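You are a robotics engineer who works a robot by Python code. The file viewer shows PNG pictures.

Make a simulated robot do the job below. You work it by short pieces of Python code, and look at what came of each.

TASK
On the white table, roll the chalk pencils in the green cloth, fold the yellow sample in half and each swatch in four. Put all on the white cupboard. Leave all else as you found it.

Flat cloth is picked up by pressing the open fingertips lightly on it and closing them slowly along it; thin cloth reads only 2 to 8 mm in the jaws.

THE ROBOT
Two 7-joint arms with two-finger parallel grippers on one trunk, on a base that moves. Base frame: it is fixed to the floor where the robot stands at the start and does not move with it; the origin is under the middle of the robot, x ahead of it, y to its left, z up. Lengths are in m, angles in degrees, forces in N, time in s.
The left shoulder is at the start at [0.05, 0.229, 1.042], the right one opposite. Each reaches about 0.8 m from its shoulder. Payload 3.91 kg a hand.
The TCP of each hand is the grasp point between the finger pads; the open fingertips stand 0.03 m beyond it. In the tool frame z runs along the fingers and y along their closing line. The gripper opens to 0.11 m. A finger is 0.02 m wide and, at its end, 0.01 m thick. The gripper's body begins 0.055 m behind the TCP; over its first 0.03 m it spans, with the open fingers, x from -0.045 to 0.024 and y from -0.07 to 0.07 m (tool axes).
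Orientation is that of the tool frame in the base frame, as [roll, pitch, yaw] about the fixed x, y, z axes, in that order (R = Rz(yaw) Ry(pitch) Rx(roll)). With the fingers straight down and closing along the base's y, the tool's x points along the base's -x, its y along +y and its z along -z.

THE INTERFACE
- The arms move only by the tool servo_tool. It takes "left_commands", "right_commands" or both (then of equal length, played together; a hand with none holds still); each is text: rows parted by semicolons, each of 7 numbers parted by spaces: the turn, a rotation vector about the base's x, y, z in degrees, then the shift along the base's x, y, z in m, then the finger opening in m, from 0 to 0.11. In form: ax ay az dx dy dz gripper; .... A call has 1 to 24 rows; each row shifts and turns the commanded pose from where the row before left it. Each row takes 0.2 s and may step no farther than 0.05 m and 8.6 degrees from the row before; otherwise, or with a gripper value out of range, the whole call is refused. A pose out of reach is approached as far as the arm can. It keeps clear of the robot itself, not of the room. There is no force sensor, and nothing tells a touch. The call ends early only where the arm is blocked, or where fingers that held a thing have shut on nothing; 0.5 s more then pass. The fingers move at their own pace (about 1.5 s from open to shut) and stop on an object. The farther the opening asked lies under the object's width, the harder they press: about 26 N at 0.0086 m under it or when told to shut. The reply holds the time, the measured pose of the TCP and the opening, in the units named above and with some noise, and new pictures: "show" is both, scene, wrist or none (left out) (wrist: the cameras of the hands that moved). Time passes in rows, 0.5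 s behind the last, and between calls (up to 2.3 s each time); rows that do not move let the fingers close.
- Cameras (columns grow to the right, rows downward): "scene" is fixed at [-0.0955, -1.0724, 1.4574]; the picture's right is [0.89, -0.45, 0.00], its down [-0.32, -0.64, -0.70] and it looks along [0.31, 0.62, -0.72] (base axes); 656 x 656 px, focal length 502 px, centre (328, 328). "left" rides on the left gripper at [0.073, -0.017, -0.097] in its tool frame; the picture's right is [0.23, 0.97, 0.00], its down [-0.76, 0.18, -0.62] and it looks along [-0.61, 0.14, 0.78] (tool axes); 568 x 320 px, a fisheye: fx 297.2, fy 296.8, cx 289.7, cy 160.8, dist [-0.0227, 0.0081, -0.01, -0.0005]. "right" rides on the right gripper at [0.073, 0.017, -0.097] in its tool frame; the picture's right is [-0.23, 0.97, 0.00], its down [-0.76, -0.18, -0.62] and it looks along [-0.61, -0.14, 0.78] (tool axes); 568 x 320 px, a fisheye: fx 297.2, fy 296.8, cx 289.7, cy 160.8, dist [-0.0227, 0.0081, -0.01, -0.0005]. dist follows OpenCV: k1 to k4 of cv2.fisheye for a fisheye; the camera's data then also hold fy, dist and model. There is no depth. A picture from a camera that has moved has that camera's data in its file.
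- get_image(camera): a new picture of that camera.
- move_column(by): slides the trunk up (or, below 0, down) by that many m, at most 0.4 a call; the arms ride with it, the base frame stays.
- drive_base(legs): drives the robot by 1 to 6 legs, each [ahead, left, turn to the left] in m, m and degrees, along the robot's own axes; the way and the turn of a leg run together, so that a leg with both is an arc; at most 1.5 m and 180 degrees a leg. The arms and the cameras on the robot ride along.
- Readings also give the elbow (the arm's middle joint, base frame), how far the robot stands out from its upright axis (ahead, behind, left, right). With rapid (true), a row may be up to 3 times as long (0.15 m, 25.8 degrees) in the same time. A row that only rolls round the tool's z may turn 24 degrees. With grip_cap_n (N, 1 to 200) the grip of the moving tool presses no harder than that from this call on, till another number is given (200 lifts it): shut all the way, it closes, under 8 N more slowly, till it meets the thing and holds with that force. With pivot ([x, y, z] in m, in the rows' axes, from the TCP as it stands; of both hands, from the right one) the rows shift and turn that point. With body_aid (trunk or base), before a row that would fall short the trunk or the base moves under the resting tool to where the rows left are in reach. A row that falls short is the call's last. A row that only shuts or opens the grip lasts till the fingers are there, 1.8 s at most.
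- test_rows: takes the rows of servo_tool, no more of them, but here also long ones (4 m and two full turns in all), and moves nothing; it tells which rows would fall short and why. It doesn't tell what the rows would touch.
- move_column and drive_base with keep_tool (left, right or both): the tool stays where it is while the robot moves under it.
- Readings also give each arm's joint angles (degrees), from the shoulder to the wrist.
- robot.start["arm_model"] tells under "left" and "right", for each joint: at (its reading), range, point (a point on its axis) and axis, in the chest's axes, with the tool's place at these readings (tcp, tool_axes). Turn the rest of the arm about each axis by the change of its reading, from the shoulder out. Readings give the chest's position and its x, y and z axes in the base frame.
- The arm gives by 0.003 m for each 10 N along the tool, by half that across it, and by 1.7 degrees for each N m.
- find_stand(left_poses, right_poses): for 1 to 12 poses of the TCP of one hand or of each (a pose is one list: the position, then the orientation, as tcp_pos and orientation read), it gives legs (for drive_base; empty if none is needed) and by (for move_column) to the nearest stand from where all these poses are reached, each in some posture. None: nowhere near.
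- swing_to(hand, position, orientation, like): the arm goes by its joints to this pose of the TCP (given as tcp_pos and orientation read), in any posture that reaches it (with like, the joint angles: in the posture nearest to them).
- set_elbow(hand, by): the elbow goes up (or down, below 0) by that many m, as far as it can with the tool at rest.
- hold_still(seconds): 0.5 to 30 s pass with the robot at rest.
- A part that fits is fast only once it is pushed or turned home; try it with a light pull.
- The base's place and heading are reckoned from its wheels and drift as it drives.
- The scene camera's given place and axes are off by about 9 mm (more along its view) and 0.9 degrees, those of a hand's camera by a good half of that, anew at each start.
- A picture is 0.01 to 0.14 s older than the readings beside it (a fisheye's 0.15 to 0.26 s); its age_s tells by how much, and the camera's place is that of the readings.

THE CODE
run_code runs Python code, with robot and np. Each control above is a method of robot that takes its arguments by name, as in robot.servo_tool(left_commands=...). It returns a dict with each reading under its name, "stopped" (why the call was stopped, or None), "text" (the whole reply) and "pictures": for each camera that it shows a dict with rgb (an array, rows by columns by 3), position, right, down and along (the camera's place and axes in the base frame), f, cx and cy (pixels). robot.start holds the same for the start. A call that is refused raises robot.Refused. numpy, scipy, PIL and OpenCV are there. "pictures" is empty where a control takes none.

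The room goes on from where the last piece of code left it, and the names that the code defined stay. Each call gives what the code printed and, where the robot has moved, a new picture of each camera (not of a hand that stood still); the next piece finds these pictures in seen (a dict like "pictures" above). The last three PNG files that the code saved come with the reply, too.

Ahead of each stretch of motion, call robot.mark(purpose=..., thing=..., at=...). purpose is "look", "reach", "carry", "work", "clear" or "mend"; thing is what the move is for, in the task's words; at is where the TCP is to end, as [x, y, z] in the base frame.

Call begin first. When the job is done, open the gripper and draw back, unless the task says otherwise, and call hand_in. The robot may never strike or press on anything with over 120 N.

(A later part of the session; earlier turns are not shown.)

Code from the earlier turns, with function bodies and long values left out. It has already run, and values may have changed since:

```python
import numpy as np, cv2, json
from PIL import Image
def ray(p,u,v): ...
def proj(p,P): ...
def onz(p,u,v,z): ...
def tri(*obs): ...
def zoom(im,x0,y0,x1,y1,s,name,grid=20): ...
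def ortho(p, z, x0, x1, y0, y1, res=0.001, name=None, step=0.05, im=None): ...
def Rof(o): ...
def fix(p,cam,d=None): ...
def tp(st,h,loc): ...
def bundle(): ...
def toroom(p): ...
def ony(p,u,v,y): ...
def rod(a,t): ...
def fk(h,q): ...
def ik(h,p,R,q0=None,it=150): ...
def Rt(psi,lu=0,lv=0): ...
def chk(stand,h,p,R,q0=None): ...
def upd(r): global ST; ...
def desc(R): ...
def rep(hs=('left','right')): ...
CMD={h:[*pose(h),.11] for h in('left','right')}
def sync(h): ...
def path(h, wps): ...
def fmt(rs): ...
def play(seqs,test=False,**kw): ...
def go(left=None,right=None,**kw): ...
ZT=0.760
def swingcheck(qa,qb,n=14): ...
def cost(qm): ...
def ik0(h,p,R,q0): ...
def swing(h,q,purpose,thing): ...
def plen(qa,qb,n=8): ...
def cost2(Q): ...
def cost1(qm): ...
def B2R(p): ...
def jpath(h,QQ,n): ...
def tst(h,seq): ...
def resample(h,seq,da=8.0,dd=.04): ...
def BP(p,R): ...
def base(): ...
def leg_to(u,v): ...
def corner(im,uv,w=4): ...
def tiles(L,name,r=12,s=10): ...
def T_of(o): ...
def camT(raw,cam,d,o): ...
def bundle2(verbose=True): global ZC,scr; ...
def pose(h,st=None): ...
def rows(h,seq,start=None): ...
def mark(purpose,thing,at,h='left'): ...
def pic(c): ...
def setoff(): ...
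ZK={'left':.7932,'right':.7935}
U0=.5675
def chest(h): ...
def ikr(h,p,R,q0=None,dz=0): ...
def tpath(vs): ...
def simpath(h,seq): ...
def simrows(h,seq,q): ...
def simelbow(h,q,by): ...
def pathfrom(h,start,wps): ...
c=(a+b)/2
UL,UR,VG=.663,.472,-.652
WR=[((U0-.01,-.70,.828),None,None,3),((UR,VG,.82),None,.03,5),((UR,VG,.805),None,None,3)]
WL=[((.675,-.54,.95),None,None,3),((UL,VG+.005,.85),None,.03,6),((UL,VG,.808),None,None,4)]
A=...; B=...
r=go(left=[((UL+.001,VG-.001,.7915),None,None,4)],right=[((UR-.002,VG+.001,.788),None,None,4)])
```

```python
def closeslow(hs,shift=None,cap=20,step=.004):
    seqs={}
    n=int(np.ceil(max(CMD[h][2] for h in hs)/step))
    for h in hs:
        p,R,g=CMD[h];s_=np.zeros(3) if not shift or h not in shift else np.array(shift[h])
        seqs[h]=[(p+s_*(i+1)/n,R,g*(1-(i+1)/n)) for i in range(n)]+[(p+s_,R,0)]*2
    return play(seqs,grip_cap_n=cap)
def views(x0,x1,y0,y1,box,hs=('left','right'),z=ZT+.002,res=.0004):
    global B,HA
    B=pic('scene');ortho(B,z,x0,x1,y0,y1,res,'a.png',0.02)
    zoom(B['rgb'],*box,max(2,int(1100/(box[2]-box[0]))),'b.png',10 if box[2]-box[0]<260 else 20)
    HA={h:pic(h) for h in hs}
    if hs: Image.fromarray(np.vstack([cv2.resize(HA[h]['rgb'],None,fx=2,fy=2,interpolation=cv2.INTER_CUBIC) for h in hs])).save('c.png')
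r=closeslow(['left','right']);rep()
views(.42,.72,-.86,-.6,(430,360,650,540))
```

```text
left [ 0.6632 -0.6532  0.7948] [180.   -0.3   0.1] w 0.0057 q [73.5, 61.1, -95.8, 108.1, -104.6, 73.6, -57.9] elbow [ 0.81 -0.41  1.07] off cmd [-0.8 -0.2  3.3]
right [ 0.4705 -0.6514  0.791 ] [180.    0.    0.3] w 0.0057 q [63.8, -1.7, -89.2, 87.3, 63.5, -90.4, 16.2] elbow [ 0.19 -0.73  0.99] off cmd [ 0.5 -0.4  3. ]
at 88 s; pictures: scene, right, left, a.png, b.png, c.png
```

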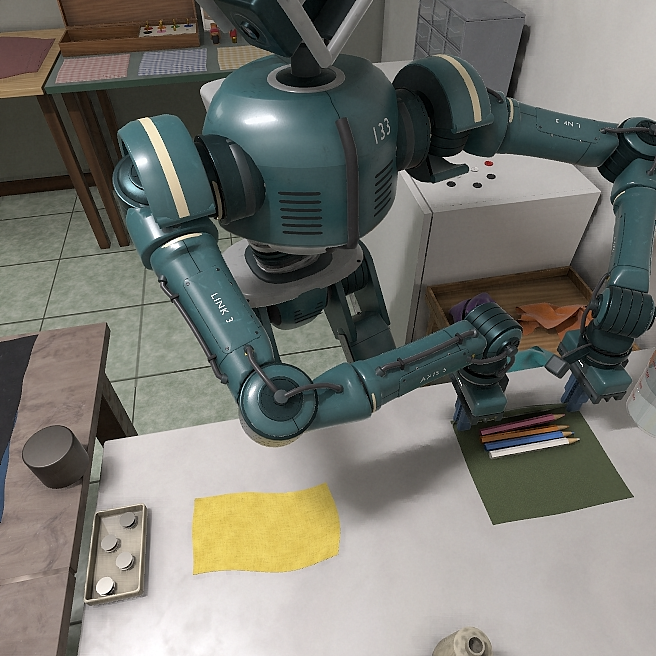

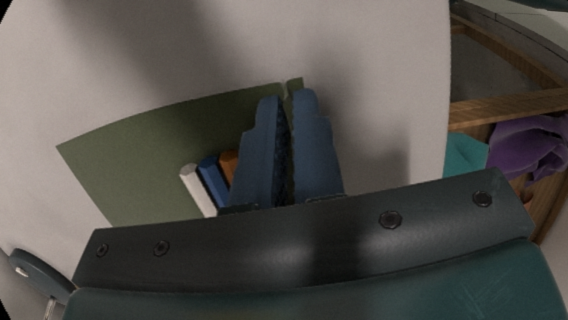

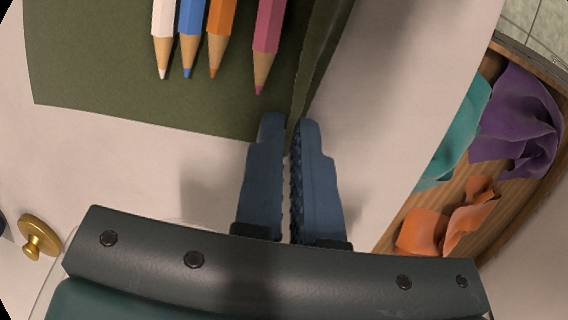

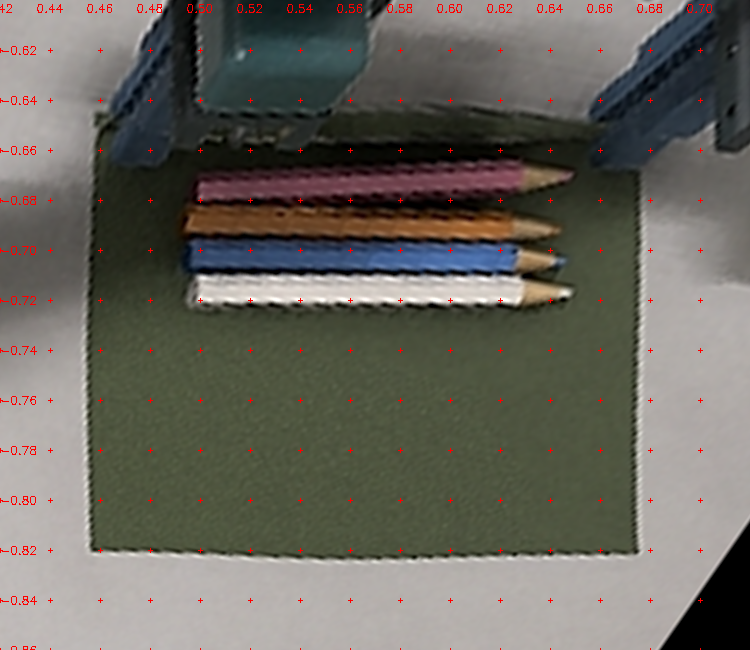

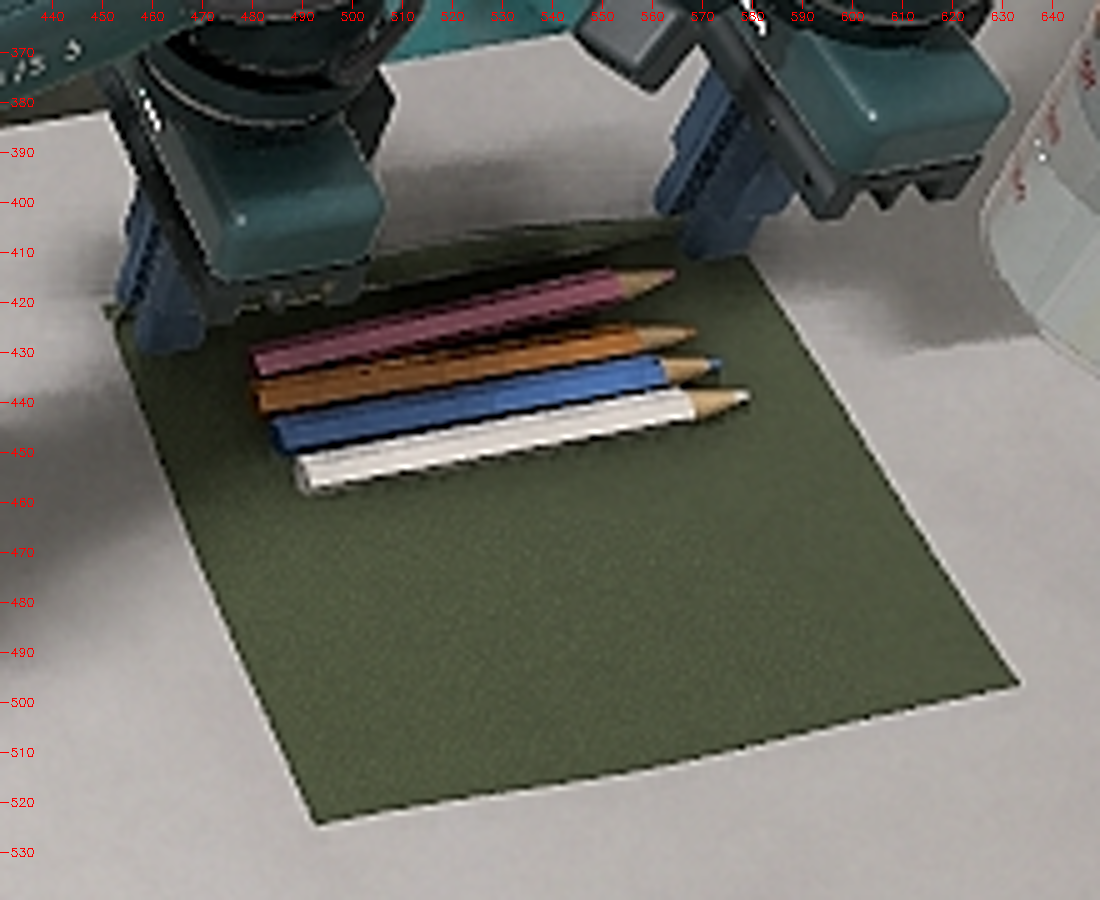

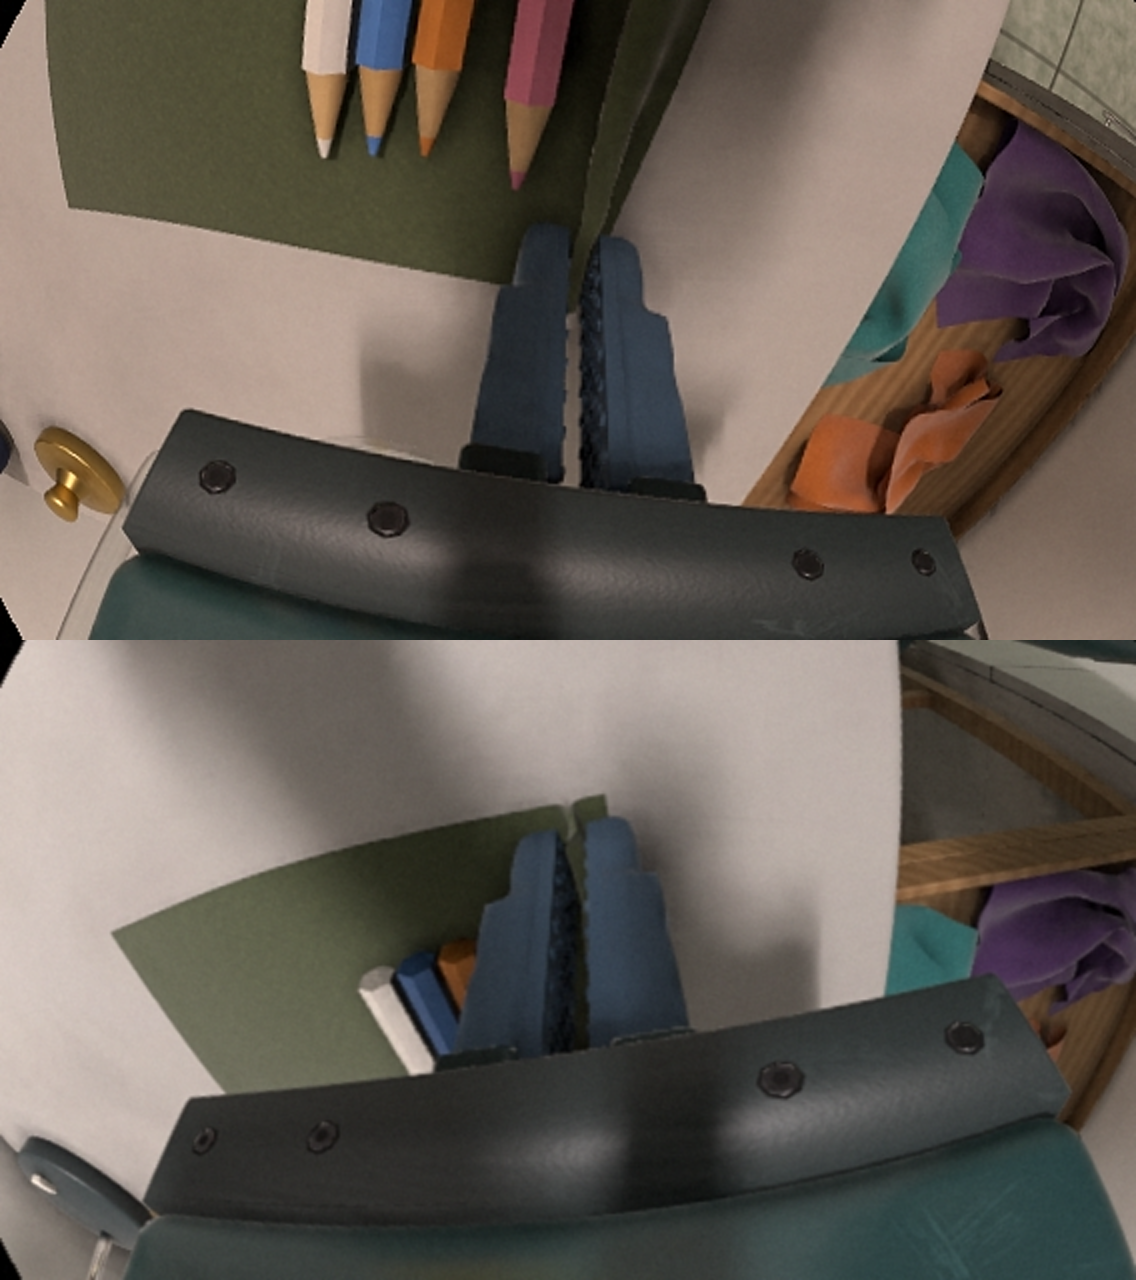

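```python
def tipw(h,u,v,hgt,R,zk=None):
    # TCP for a fingertip centre at (u,v), hgt above the table
    return np.array([u,v,(zk or ZK[h])-.03+hgt])-R[:,2]*.03
ZK={'left':.7922,'right':.7885}  # commanded heights at which the tips meet the table
uL,uR=CMD['left'][0][0],CMD['right'][0][0]
def both(L):
    return {h:[(tipw(h,u,v,z,Rt(180,0,lv)),Rt(180,0,lv),g,n) for v,z,lv,g,n in L] for h,u in(('left',uL),('right',uR))}
W=both([(-.657,.014,0,None,3),(-.675,.027,-10,None,4),(-.695,.028,-22,None,4),(-.710,.024,-33,None,4)])
r=go(**W,test=True)
if 'every row' in r['text']:
    mark('work','green cloth',W['left'][-1][0])
    r=go(**W);rep();views(.42,.72,-.86,-.6,(430,360,650,540))
```

```text
every row is in reach
left [ 0.664  -0.7263  0.8115] [-179.8   -0.1  -32.9] w 0.0053 q [77.2, 29.4, -96.8, 59.0, -85.6, 105.2, -76.6] elbow [ 0.72 -0.56  1.06] off cmd [0.  0.1 0.1]
right [ 0.4698 -0.7266  0.8087] [179.9   0.1 -32.7] w 0.0053 q [63.7, -5.1, -73.3, 51.0, 88.9, -98.2, -18.1] elbow [ 0.2  -0.73  0.99] off cmd [-0.2 -0.2  1.1]
at 92 s; pictures: scene, right, left, a.png, b.png, c.png
```

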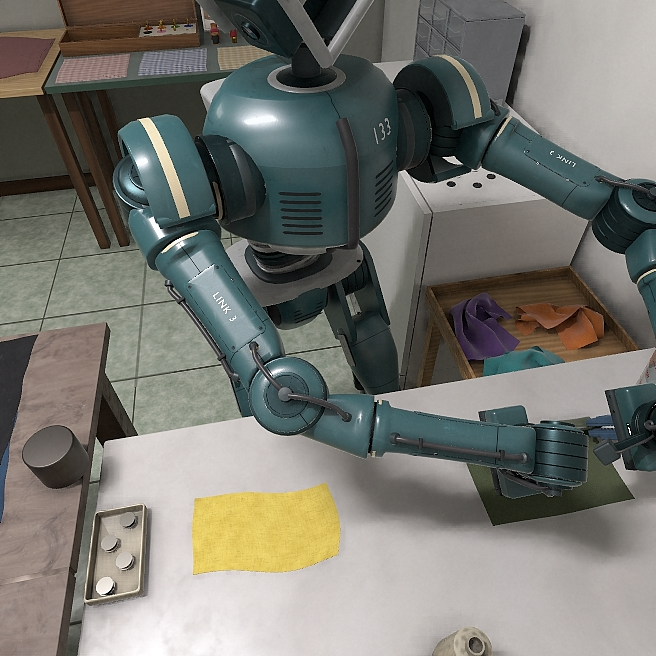

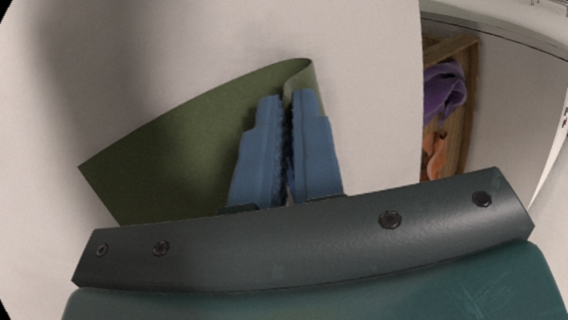

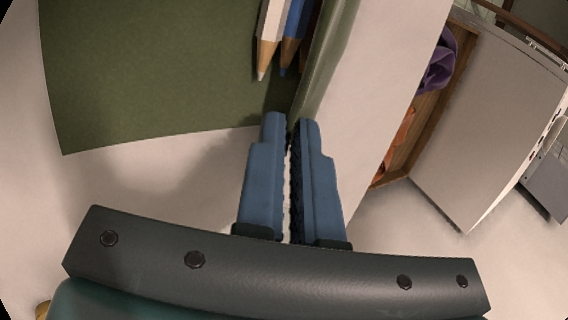

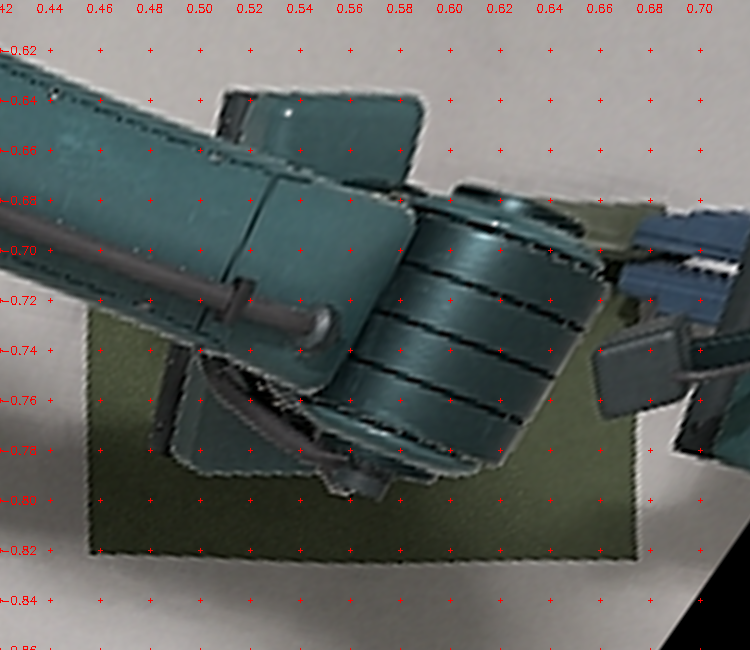

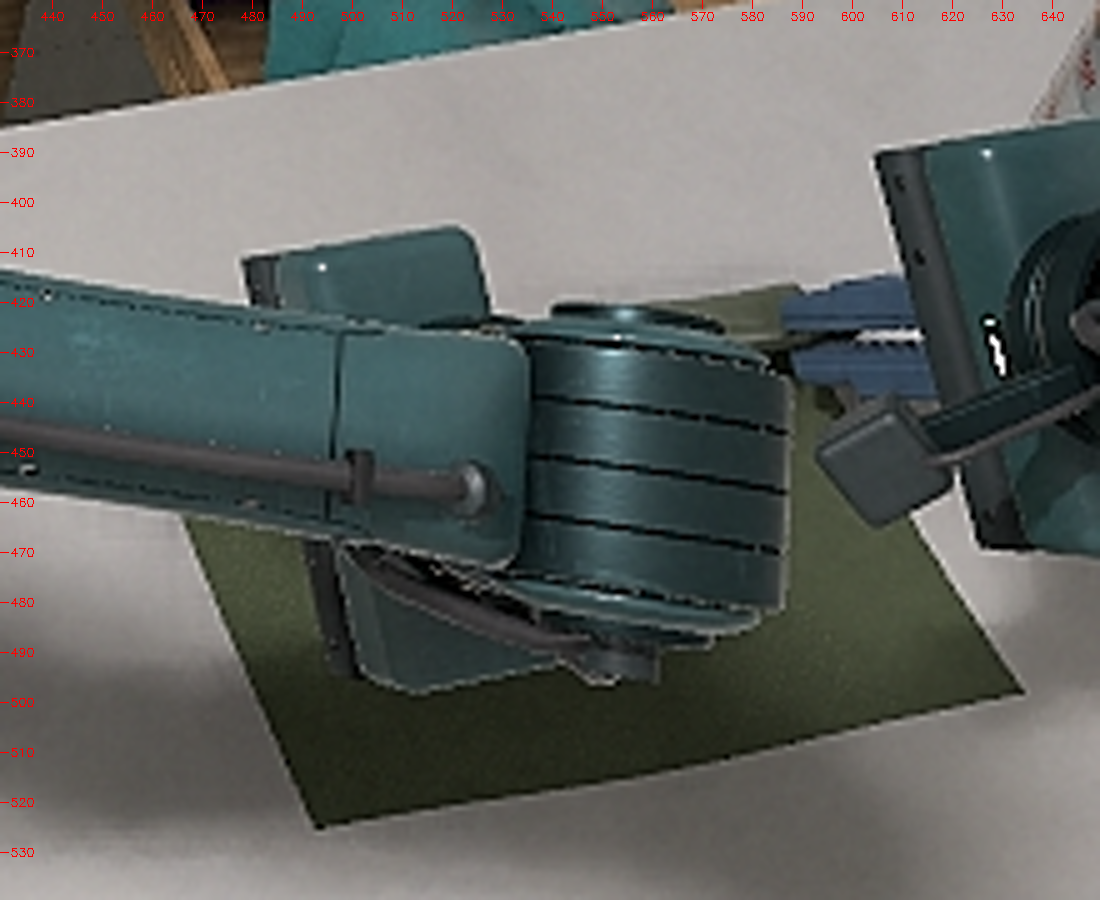

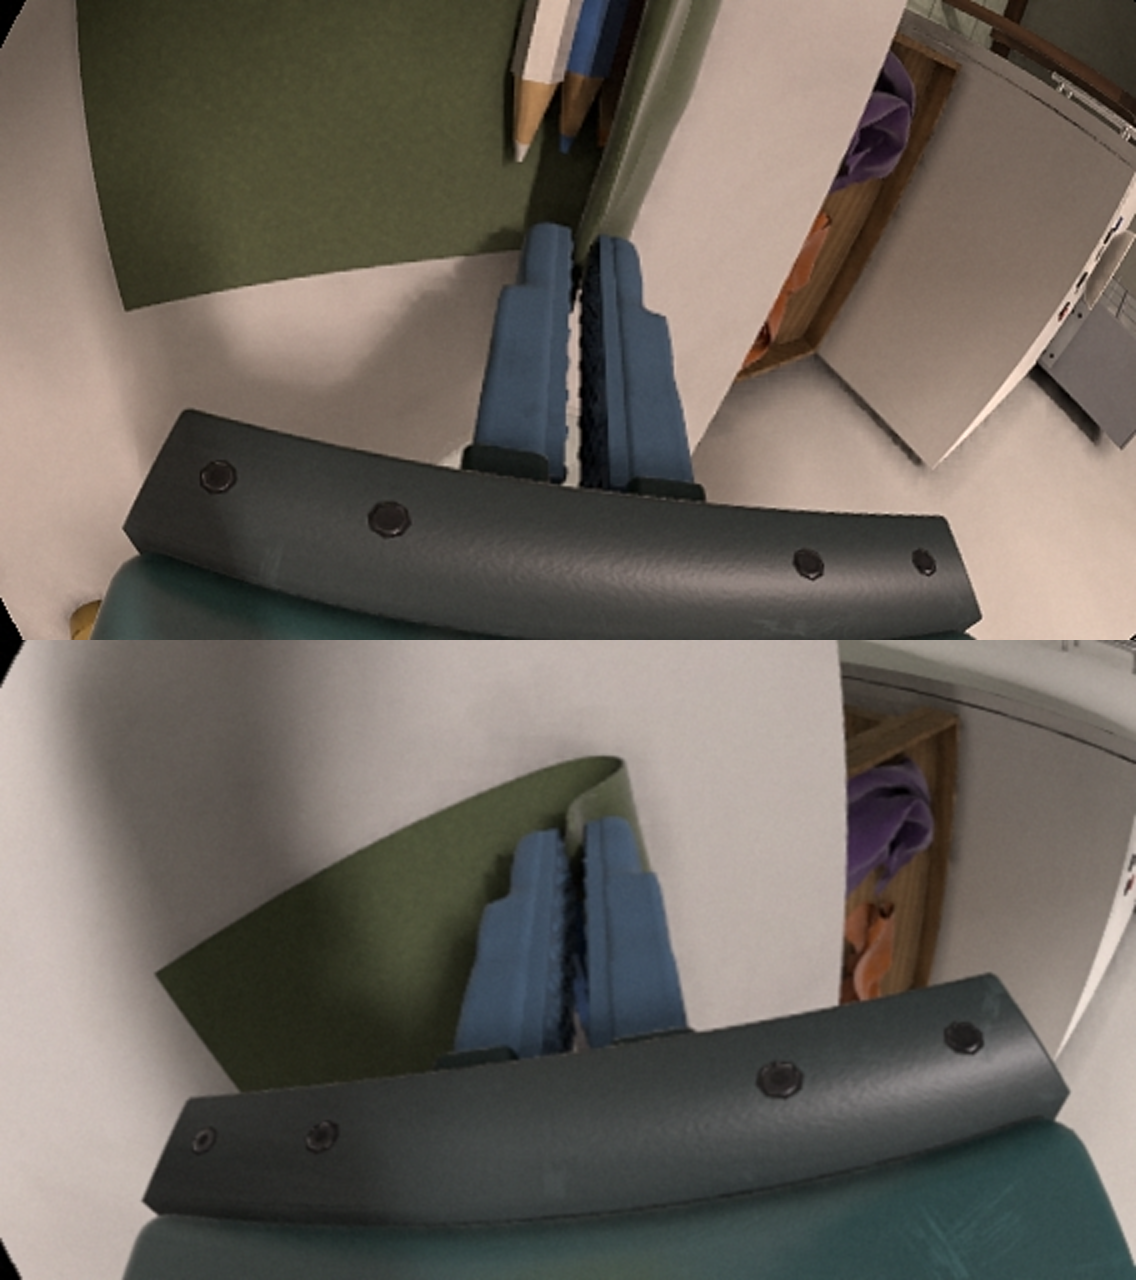

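```python
A=HA['left'];A_=HA['right']
print('white tip',onz(A,259.5,80,ZT+.008),'blue tip',onz(A,282,76,ZT+.008),'far corner',onz(A,63,155,ZT+.0015))
print('R fold',onz(A_,311.5,60,ZT+.008),'R far corner',onz(A_,78,166.5,ZT-.002))
zoom(A['rgb'],220,0,400,160,6,'a.png',10);zoom(A_['rgb'],220,30,400,190,6,'b.png',10)
```

```text
white tip [ 0.6438 -0.7206  0.768 ] blue tip [ 0.6421 -0.7077  0.768 ] far corner [ 0.6738 -0.82    0.7615]
R fold [ 0.4565 -0.6833  0.768 ] R far corner [ 0.4521 -0.8176  0.758 ]
at 92 s; pictures: a.png, b.png
```

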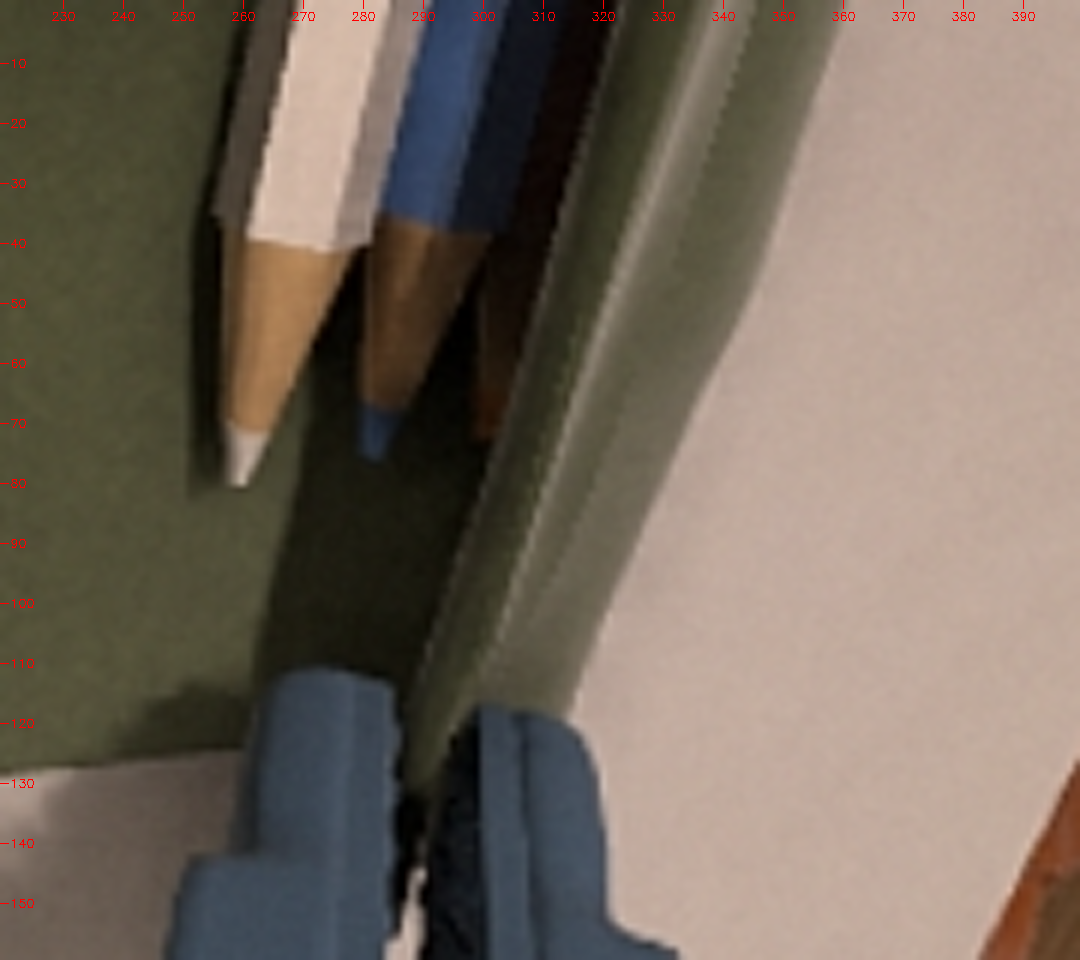

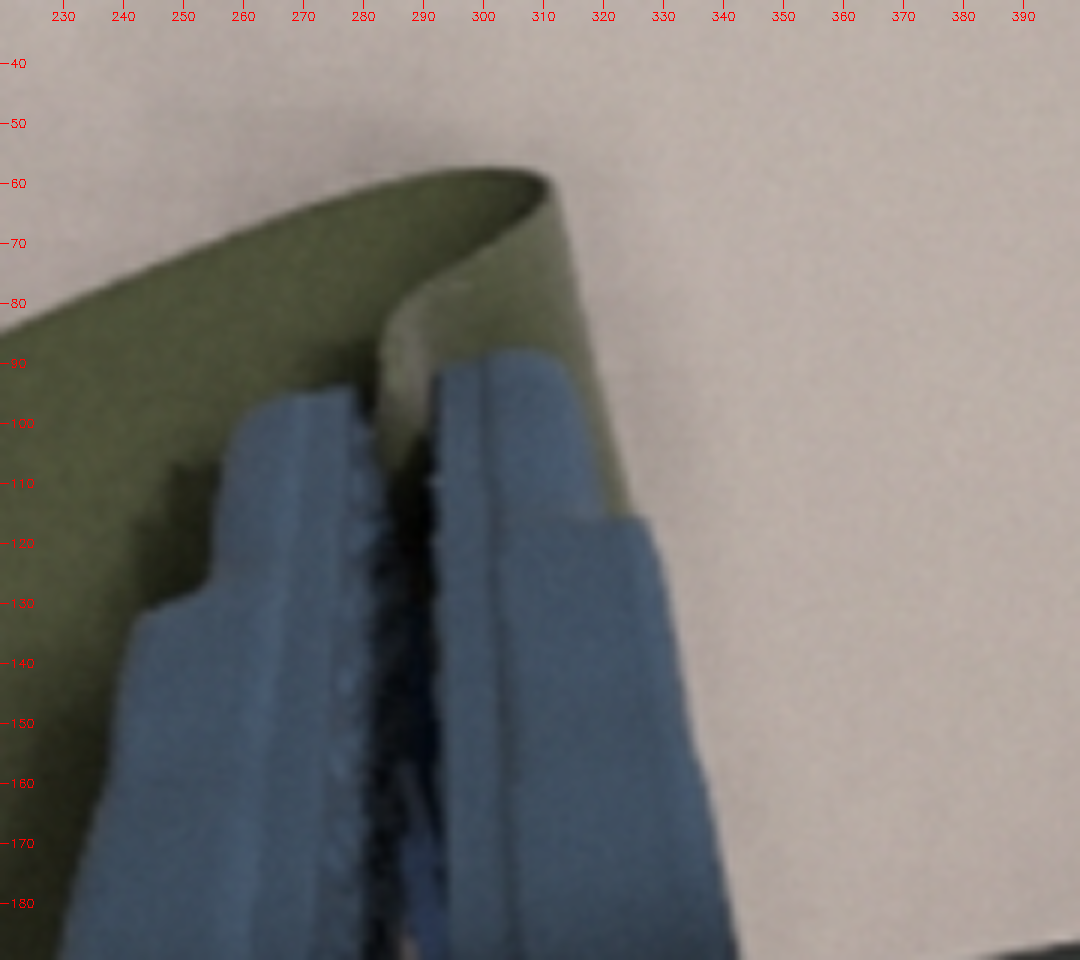

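```python
W=both([(-.712,.024,-33,.016,1),(-.712,.024,-33,.016,3),(-.742,.018,-30,None,6)])
r=go(**W,test=True)
if 'every row' in r['text']:
    mark('work','green cloth',W['left'][-1][0])
    r=go(**W);rep();views(.42,.72,-.86,-.6,(430,360,650,540))
```

```text
every row is in reach
left [ 0.664  -0.7562  0.8063] [-179.8    0.3  -30.1] w 0.0163 q [77.1, 24.0, -96.5, 49.2, -86.8, 103.2, -81.3] elbow [ 0.7  -0.57  1.06] off cmd [0.  0.8 0.1]
right [ 0.4704 -0.7579  0.8031] [-180.     0.2  -29.7] w 0.0163 q [66.0, -7.7, -73.7, 42.0, 86.7, -97.6, -24.4] elbow [ 0.22 -0.72  1.  ] off cmd [ 0.4 -0.9  0.6]
at 94 s; pictures: scene, right, left, a.png, b.png, c.png
```

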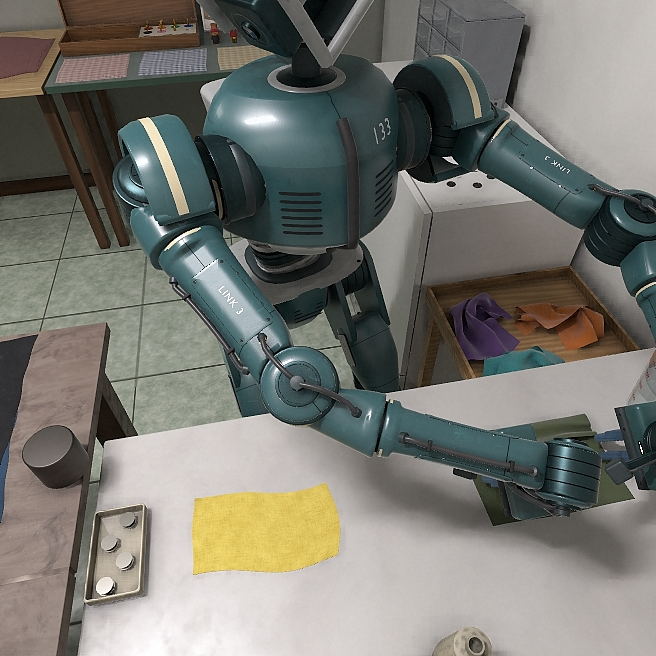

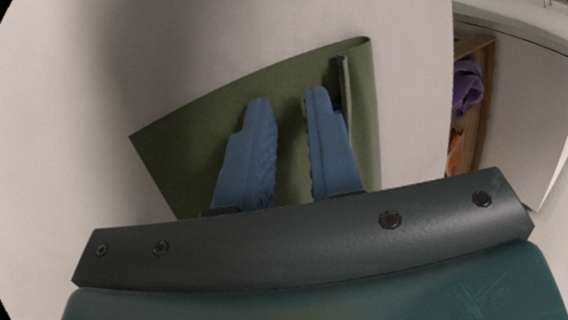

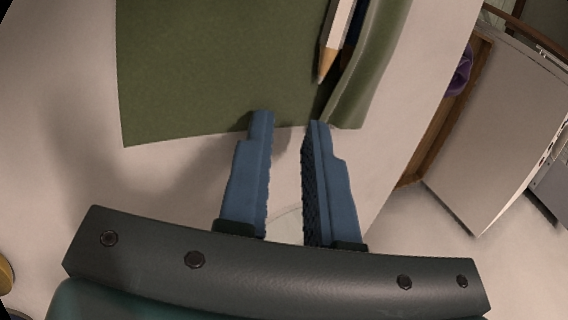

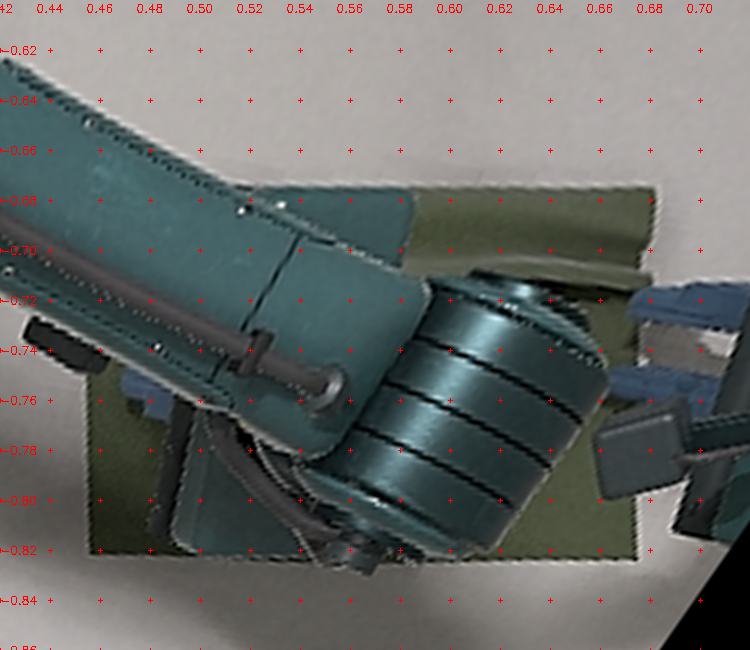

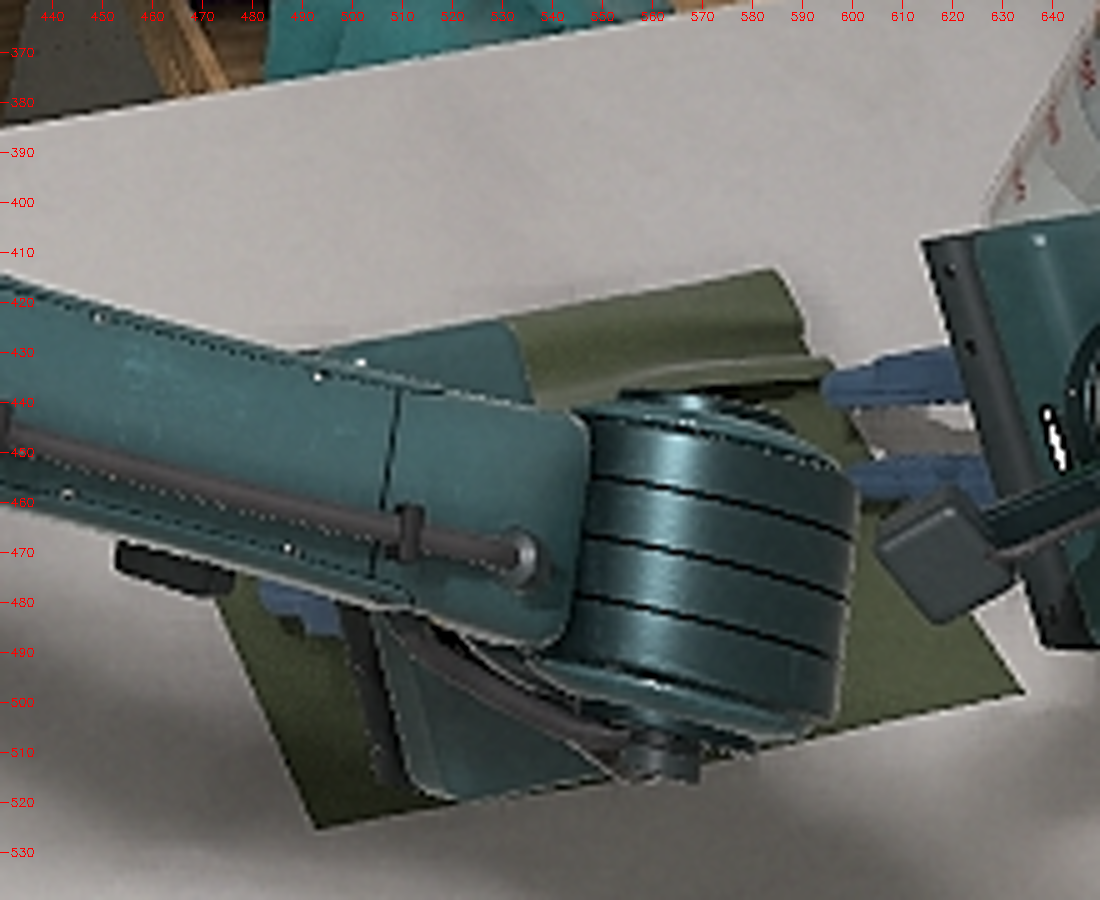

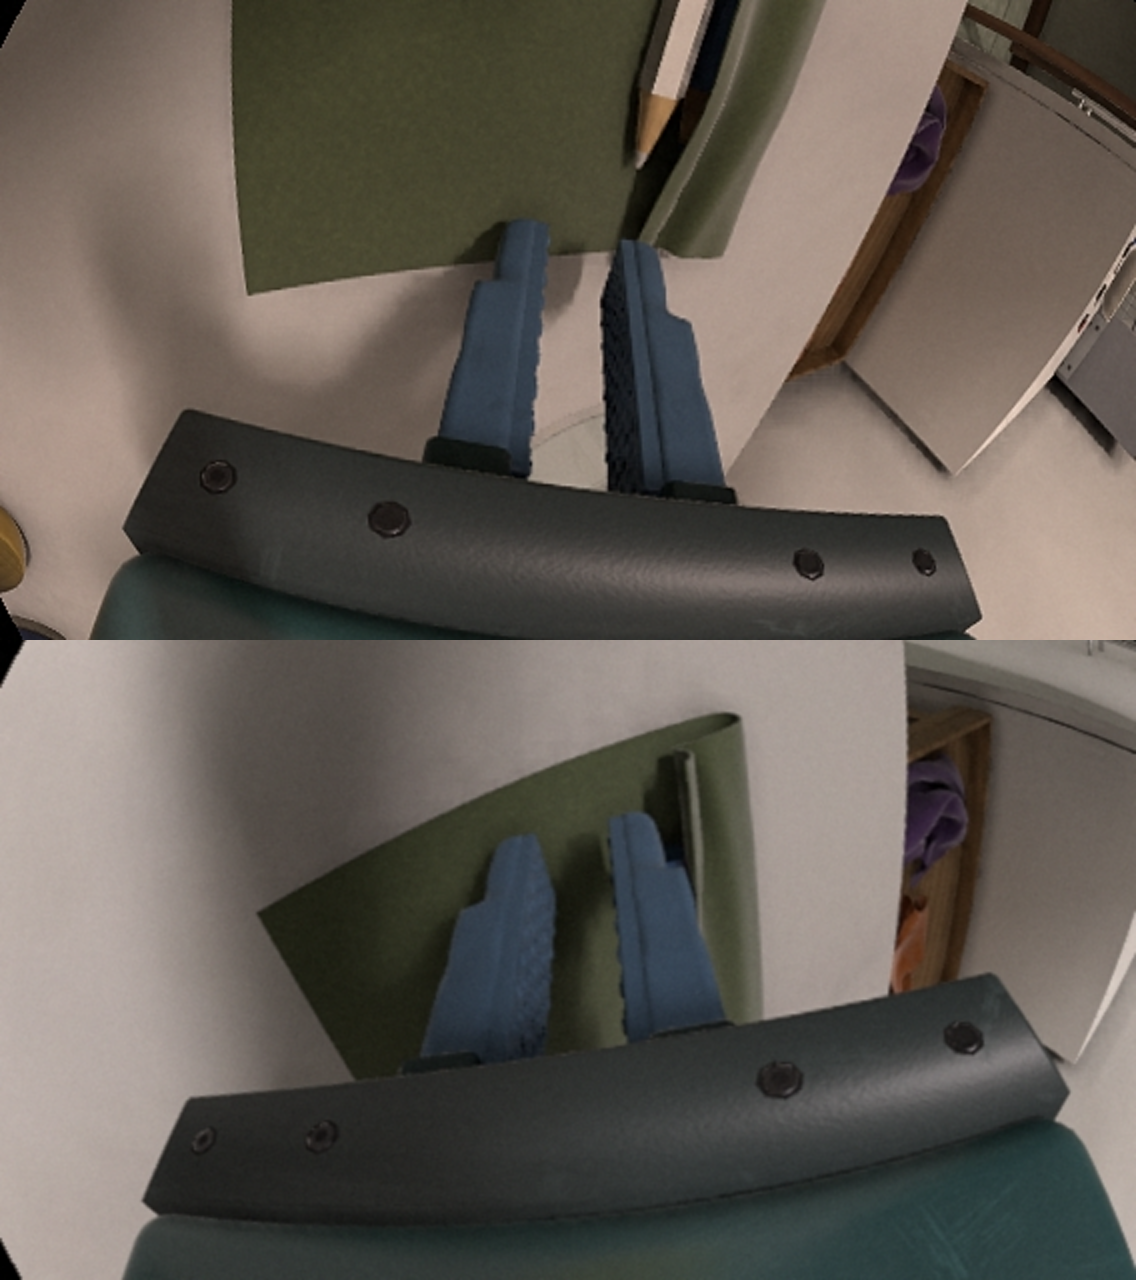

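```python
def avgpic(c,n=4):
    P=[pic(c) for _ in range(n)];q=P[-1];q['rgb']=np.mean([p['rgb'].astype(float) for p in P],0).astype(np.uint8);return q
def gam(im,g=.6): return (255*(im/255.)**g).astype(np.uint8)
A=avgpic('left');A_=avgpic('right')
zoom(gam(A['rgb']),270,0,430,150,7,'a.png',10);zoom(gam(A_['rgb']),270,20,430,200,6,'b.png',10)
Bq=avgpic('scene');zoom(gam(Bq['rgb']),520,400,630,470,10,'c.png',10)
```

```text
at 94 s; pictures: a.png, b.png, c.png
```

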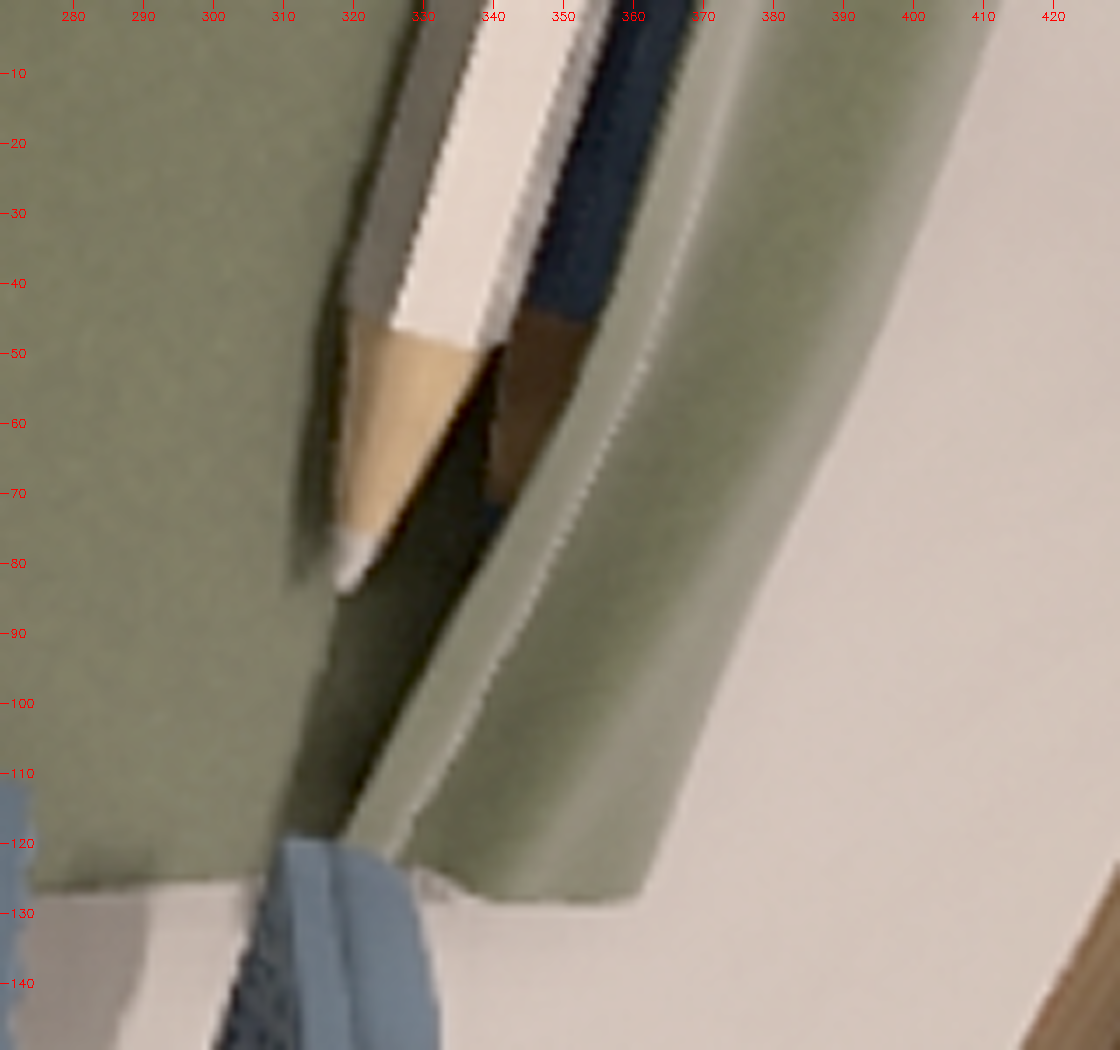

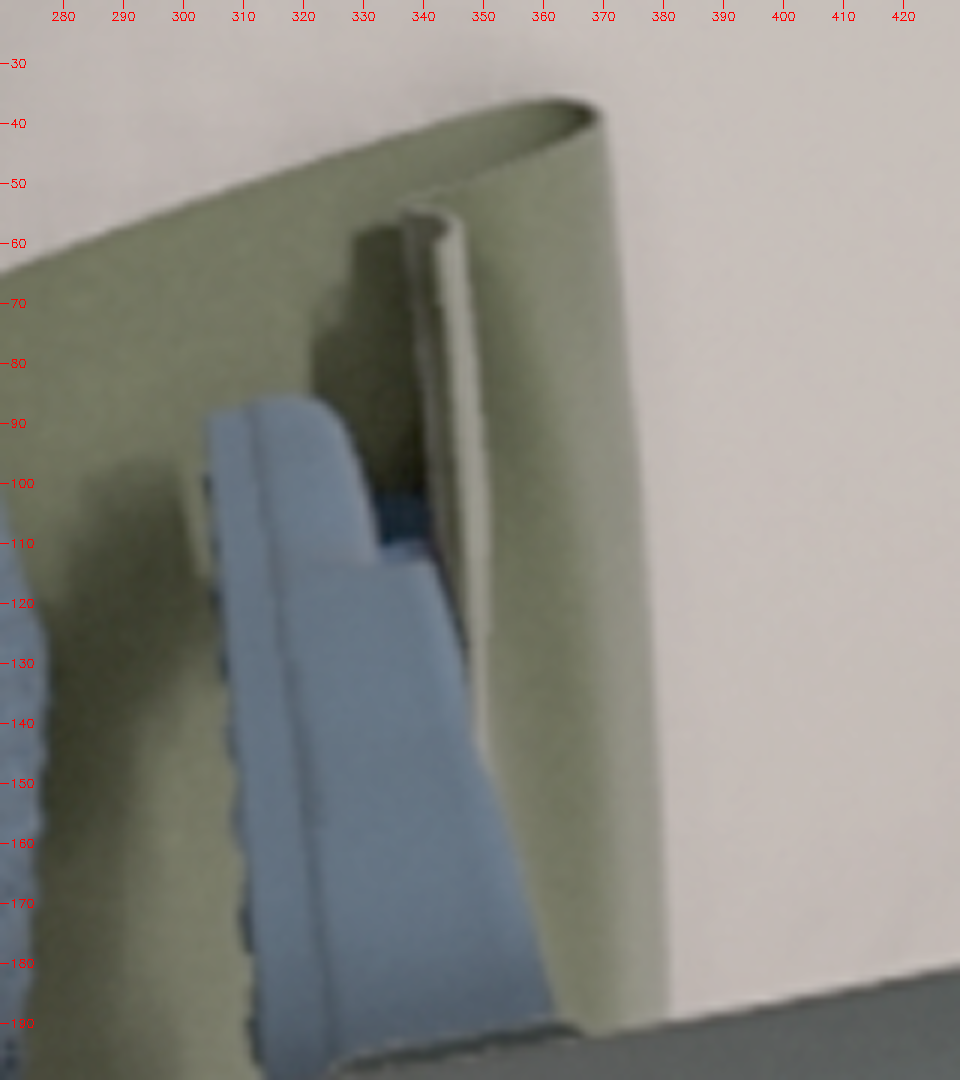

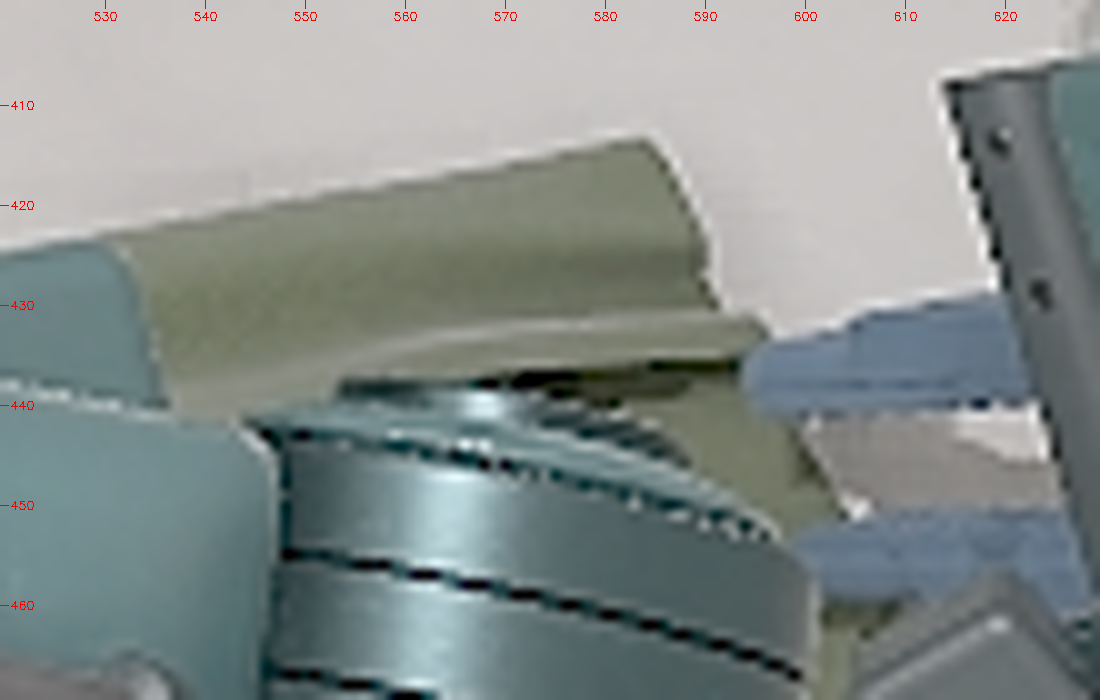

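```python
def curve3(p1,pts1,p2,poly,z0=ZT,z1=ZT+.06):
    poly=np.array(poly,float);D=np.vstack([np.linspace(a,b,40) for a,b in zip(poly[:-1],poly[1:])]);out=[]
    for uv in pts1:
        P=np.array([onz(p1,*uv,z) for z in np.linspace(z0,z1,241)]);Q=proj(p2,P)
        d=np.linalg.norm(Q[:,None]-D[None],axis=2).min(1);i=d.argmin();out.append(np.r_[P[i],d[i]])
    return np.array(out)
print('edge',curve3(Bq,[(555,437.5),(575,436.3),(592,435.5)],A,[(378,-30),(368,0),(355,45),(340,75),(318,118),(310,132)]))
print('ridge',curve3(Bq,[(555,435),(575,431.5),(592,431)],A,[(385,-30),(375,0),(362,48),(348,78),(326,120),(318,135)]))
print('cams',A['position'],Bq['position'],A_['position'])
```

```text
edge [[ 0.5995 -0.7178  0.7818  0.2876]
 [ 0.6282 -0.724   0.786   0.1225]
 [ 0.6568 -0.7262  0.7828  0.1396]]
ridge [[ 0.6007 -0.7144  0.7832  0.1735]
 [ 0.6361 -0.7135  0.7807  0.2058]
 [ 0.664  -0.7169  0.7788  0.0816]]
cams [ 0.5863 -0.8194  0.8814] [ 0.1819 -1.0598  1.47  ] [ 0.401  -0.7923  0.8952]
at 94 s; pictures: none, as the robot has not moved
```

```python
W=both([(-.765,.03,-22,None,3),(-.811,.016,0,.024,6)])
r=go(**W,test=True)
if 'every row' in r['text']:
    mark('reach','green cloth',W['left'][-1][0])
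    r=go(**W);rep();views(.42,.72,-.86,-.6,(430,380,650,560))
    a=ortho(HA['left'],ZT+.0015,0.6,0.72,-0.86,-0.66,0.0003,'t1.png',0.01);b=ortho(HA['right'],ZT-.0015,0.42,0.54,-0.86,-0.66,0.0003,'t2.png',0.01)
    Image.fromarray(np.hstack([np.array(Image.open('t2.png')),np.array(Image.open('t1.png'))])).save('a.png')
```

```text
every row is in reach
left [ 0.6636 -0.8107  0.809 ] [-179.8    0.    -0.2] w 0.0224 q [78.4, 34.7, -94.0, 68.4, -95.0, 76.9, -72.6] elbow [ 0.74 -0.54  1.07] off cmd [-0.4  0.3  0.8]
right [ 0.4702 -0.8116  0.8051] [-179.9   -0.     0.3] w 0.0243 q [70.6, -1.7, -84.1, 59.5, 69.8, -85.6, -11.8] elbow [ 0.19 -0.74  1.02] off cmd [ 0.2 -0.6  0.6]
at 96 s; pictures: scene, right, left, t1.png, t2.png, a.png
```

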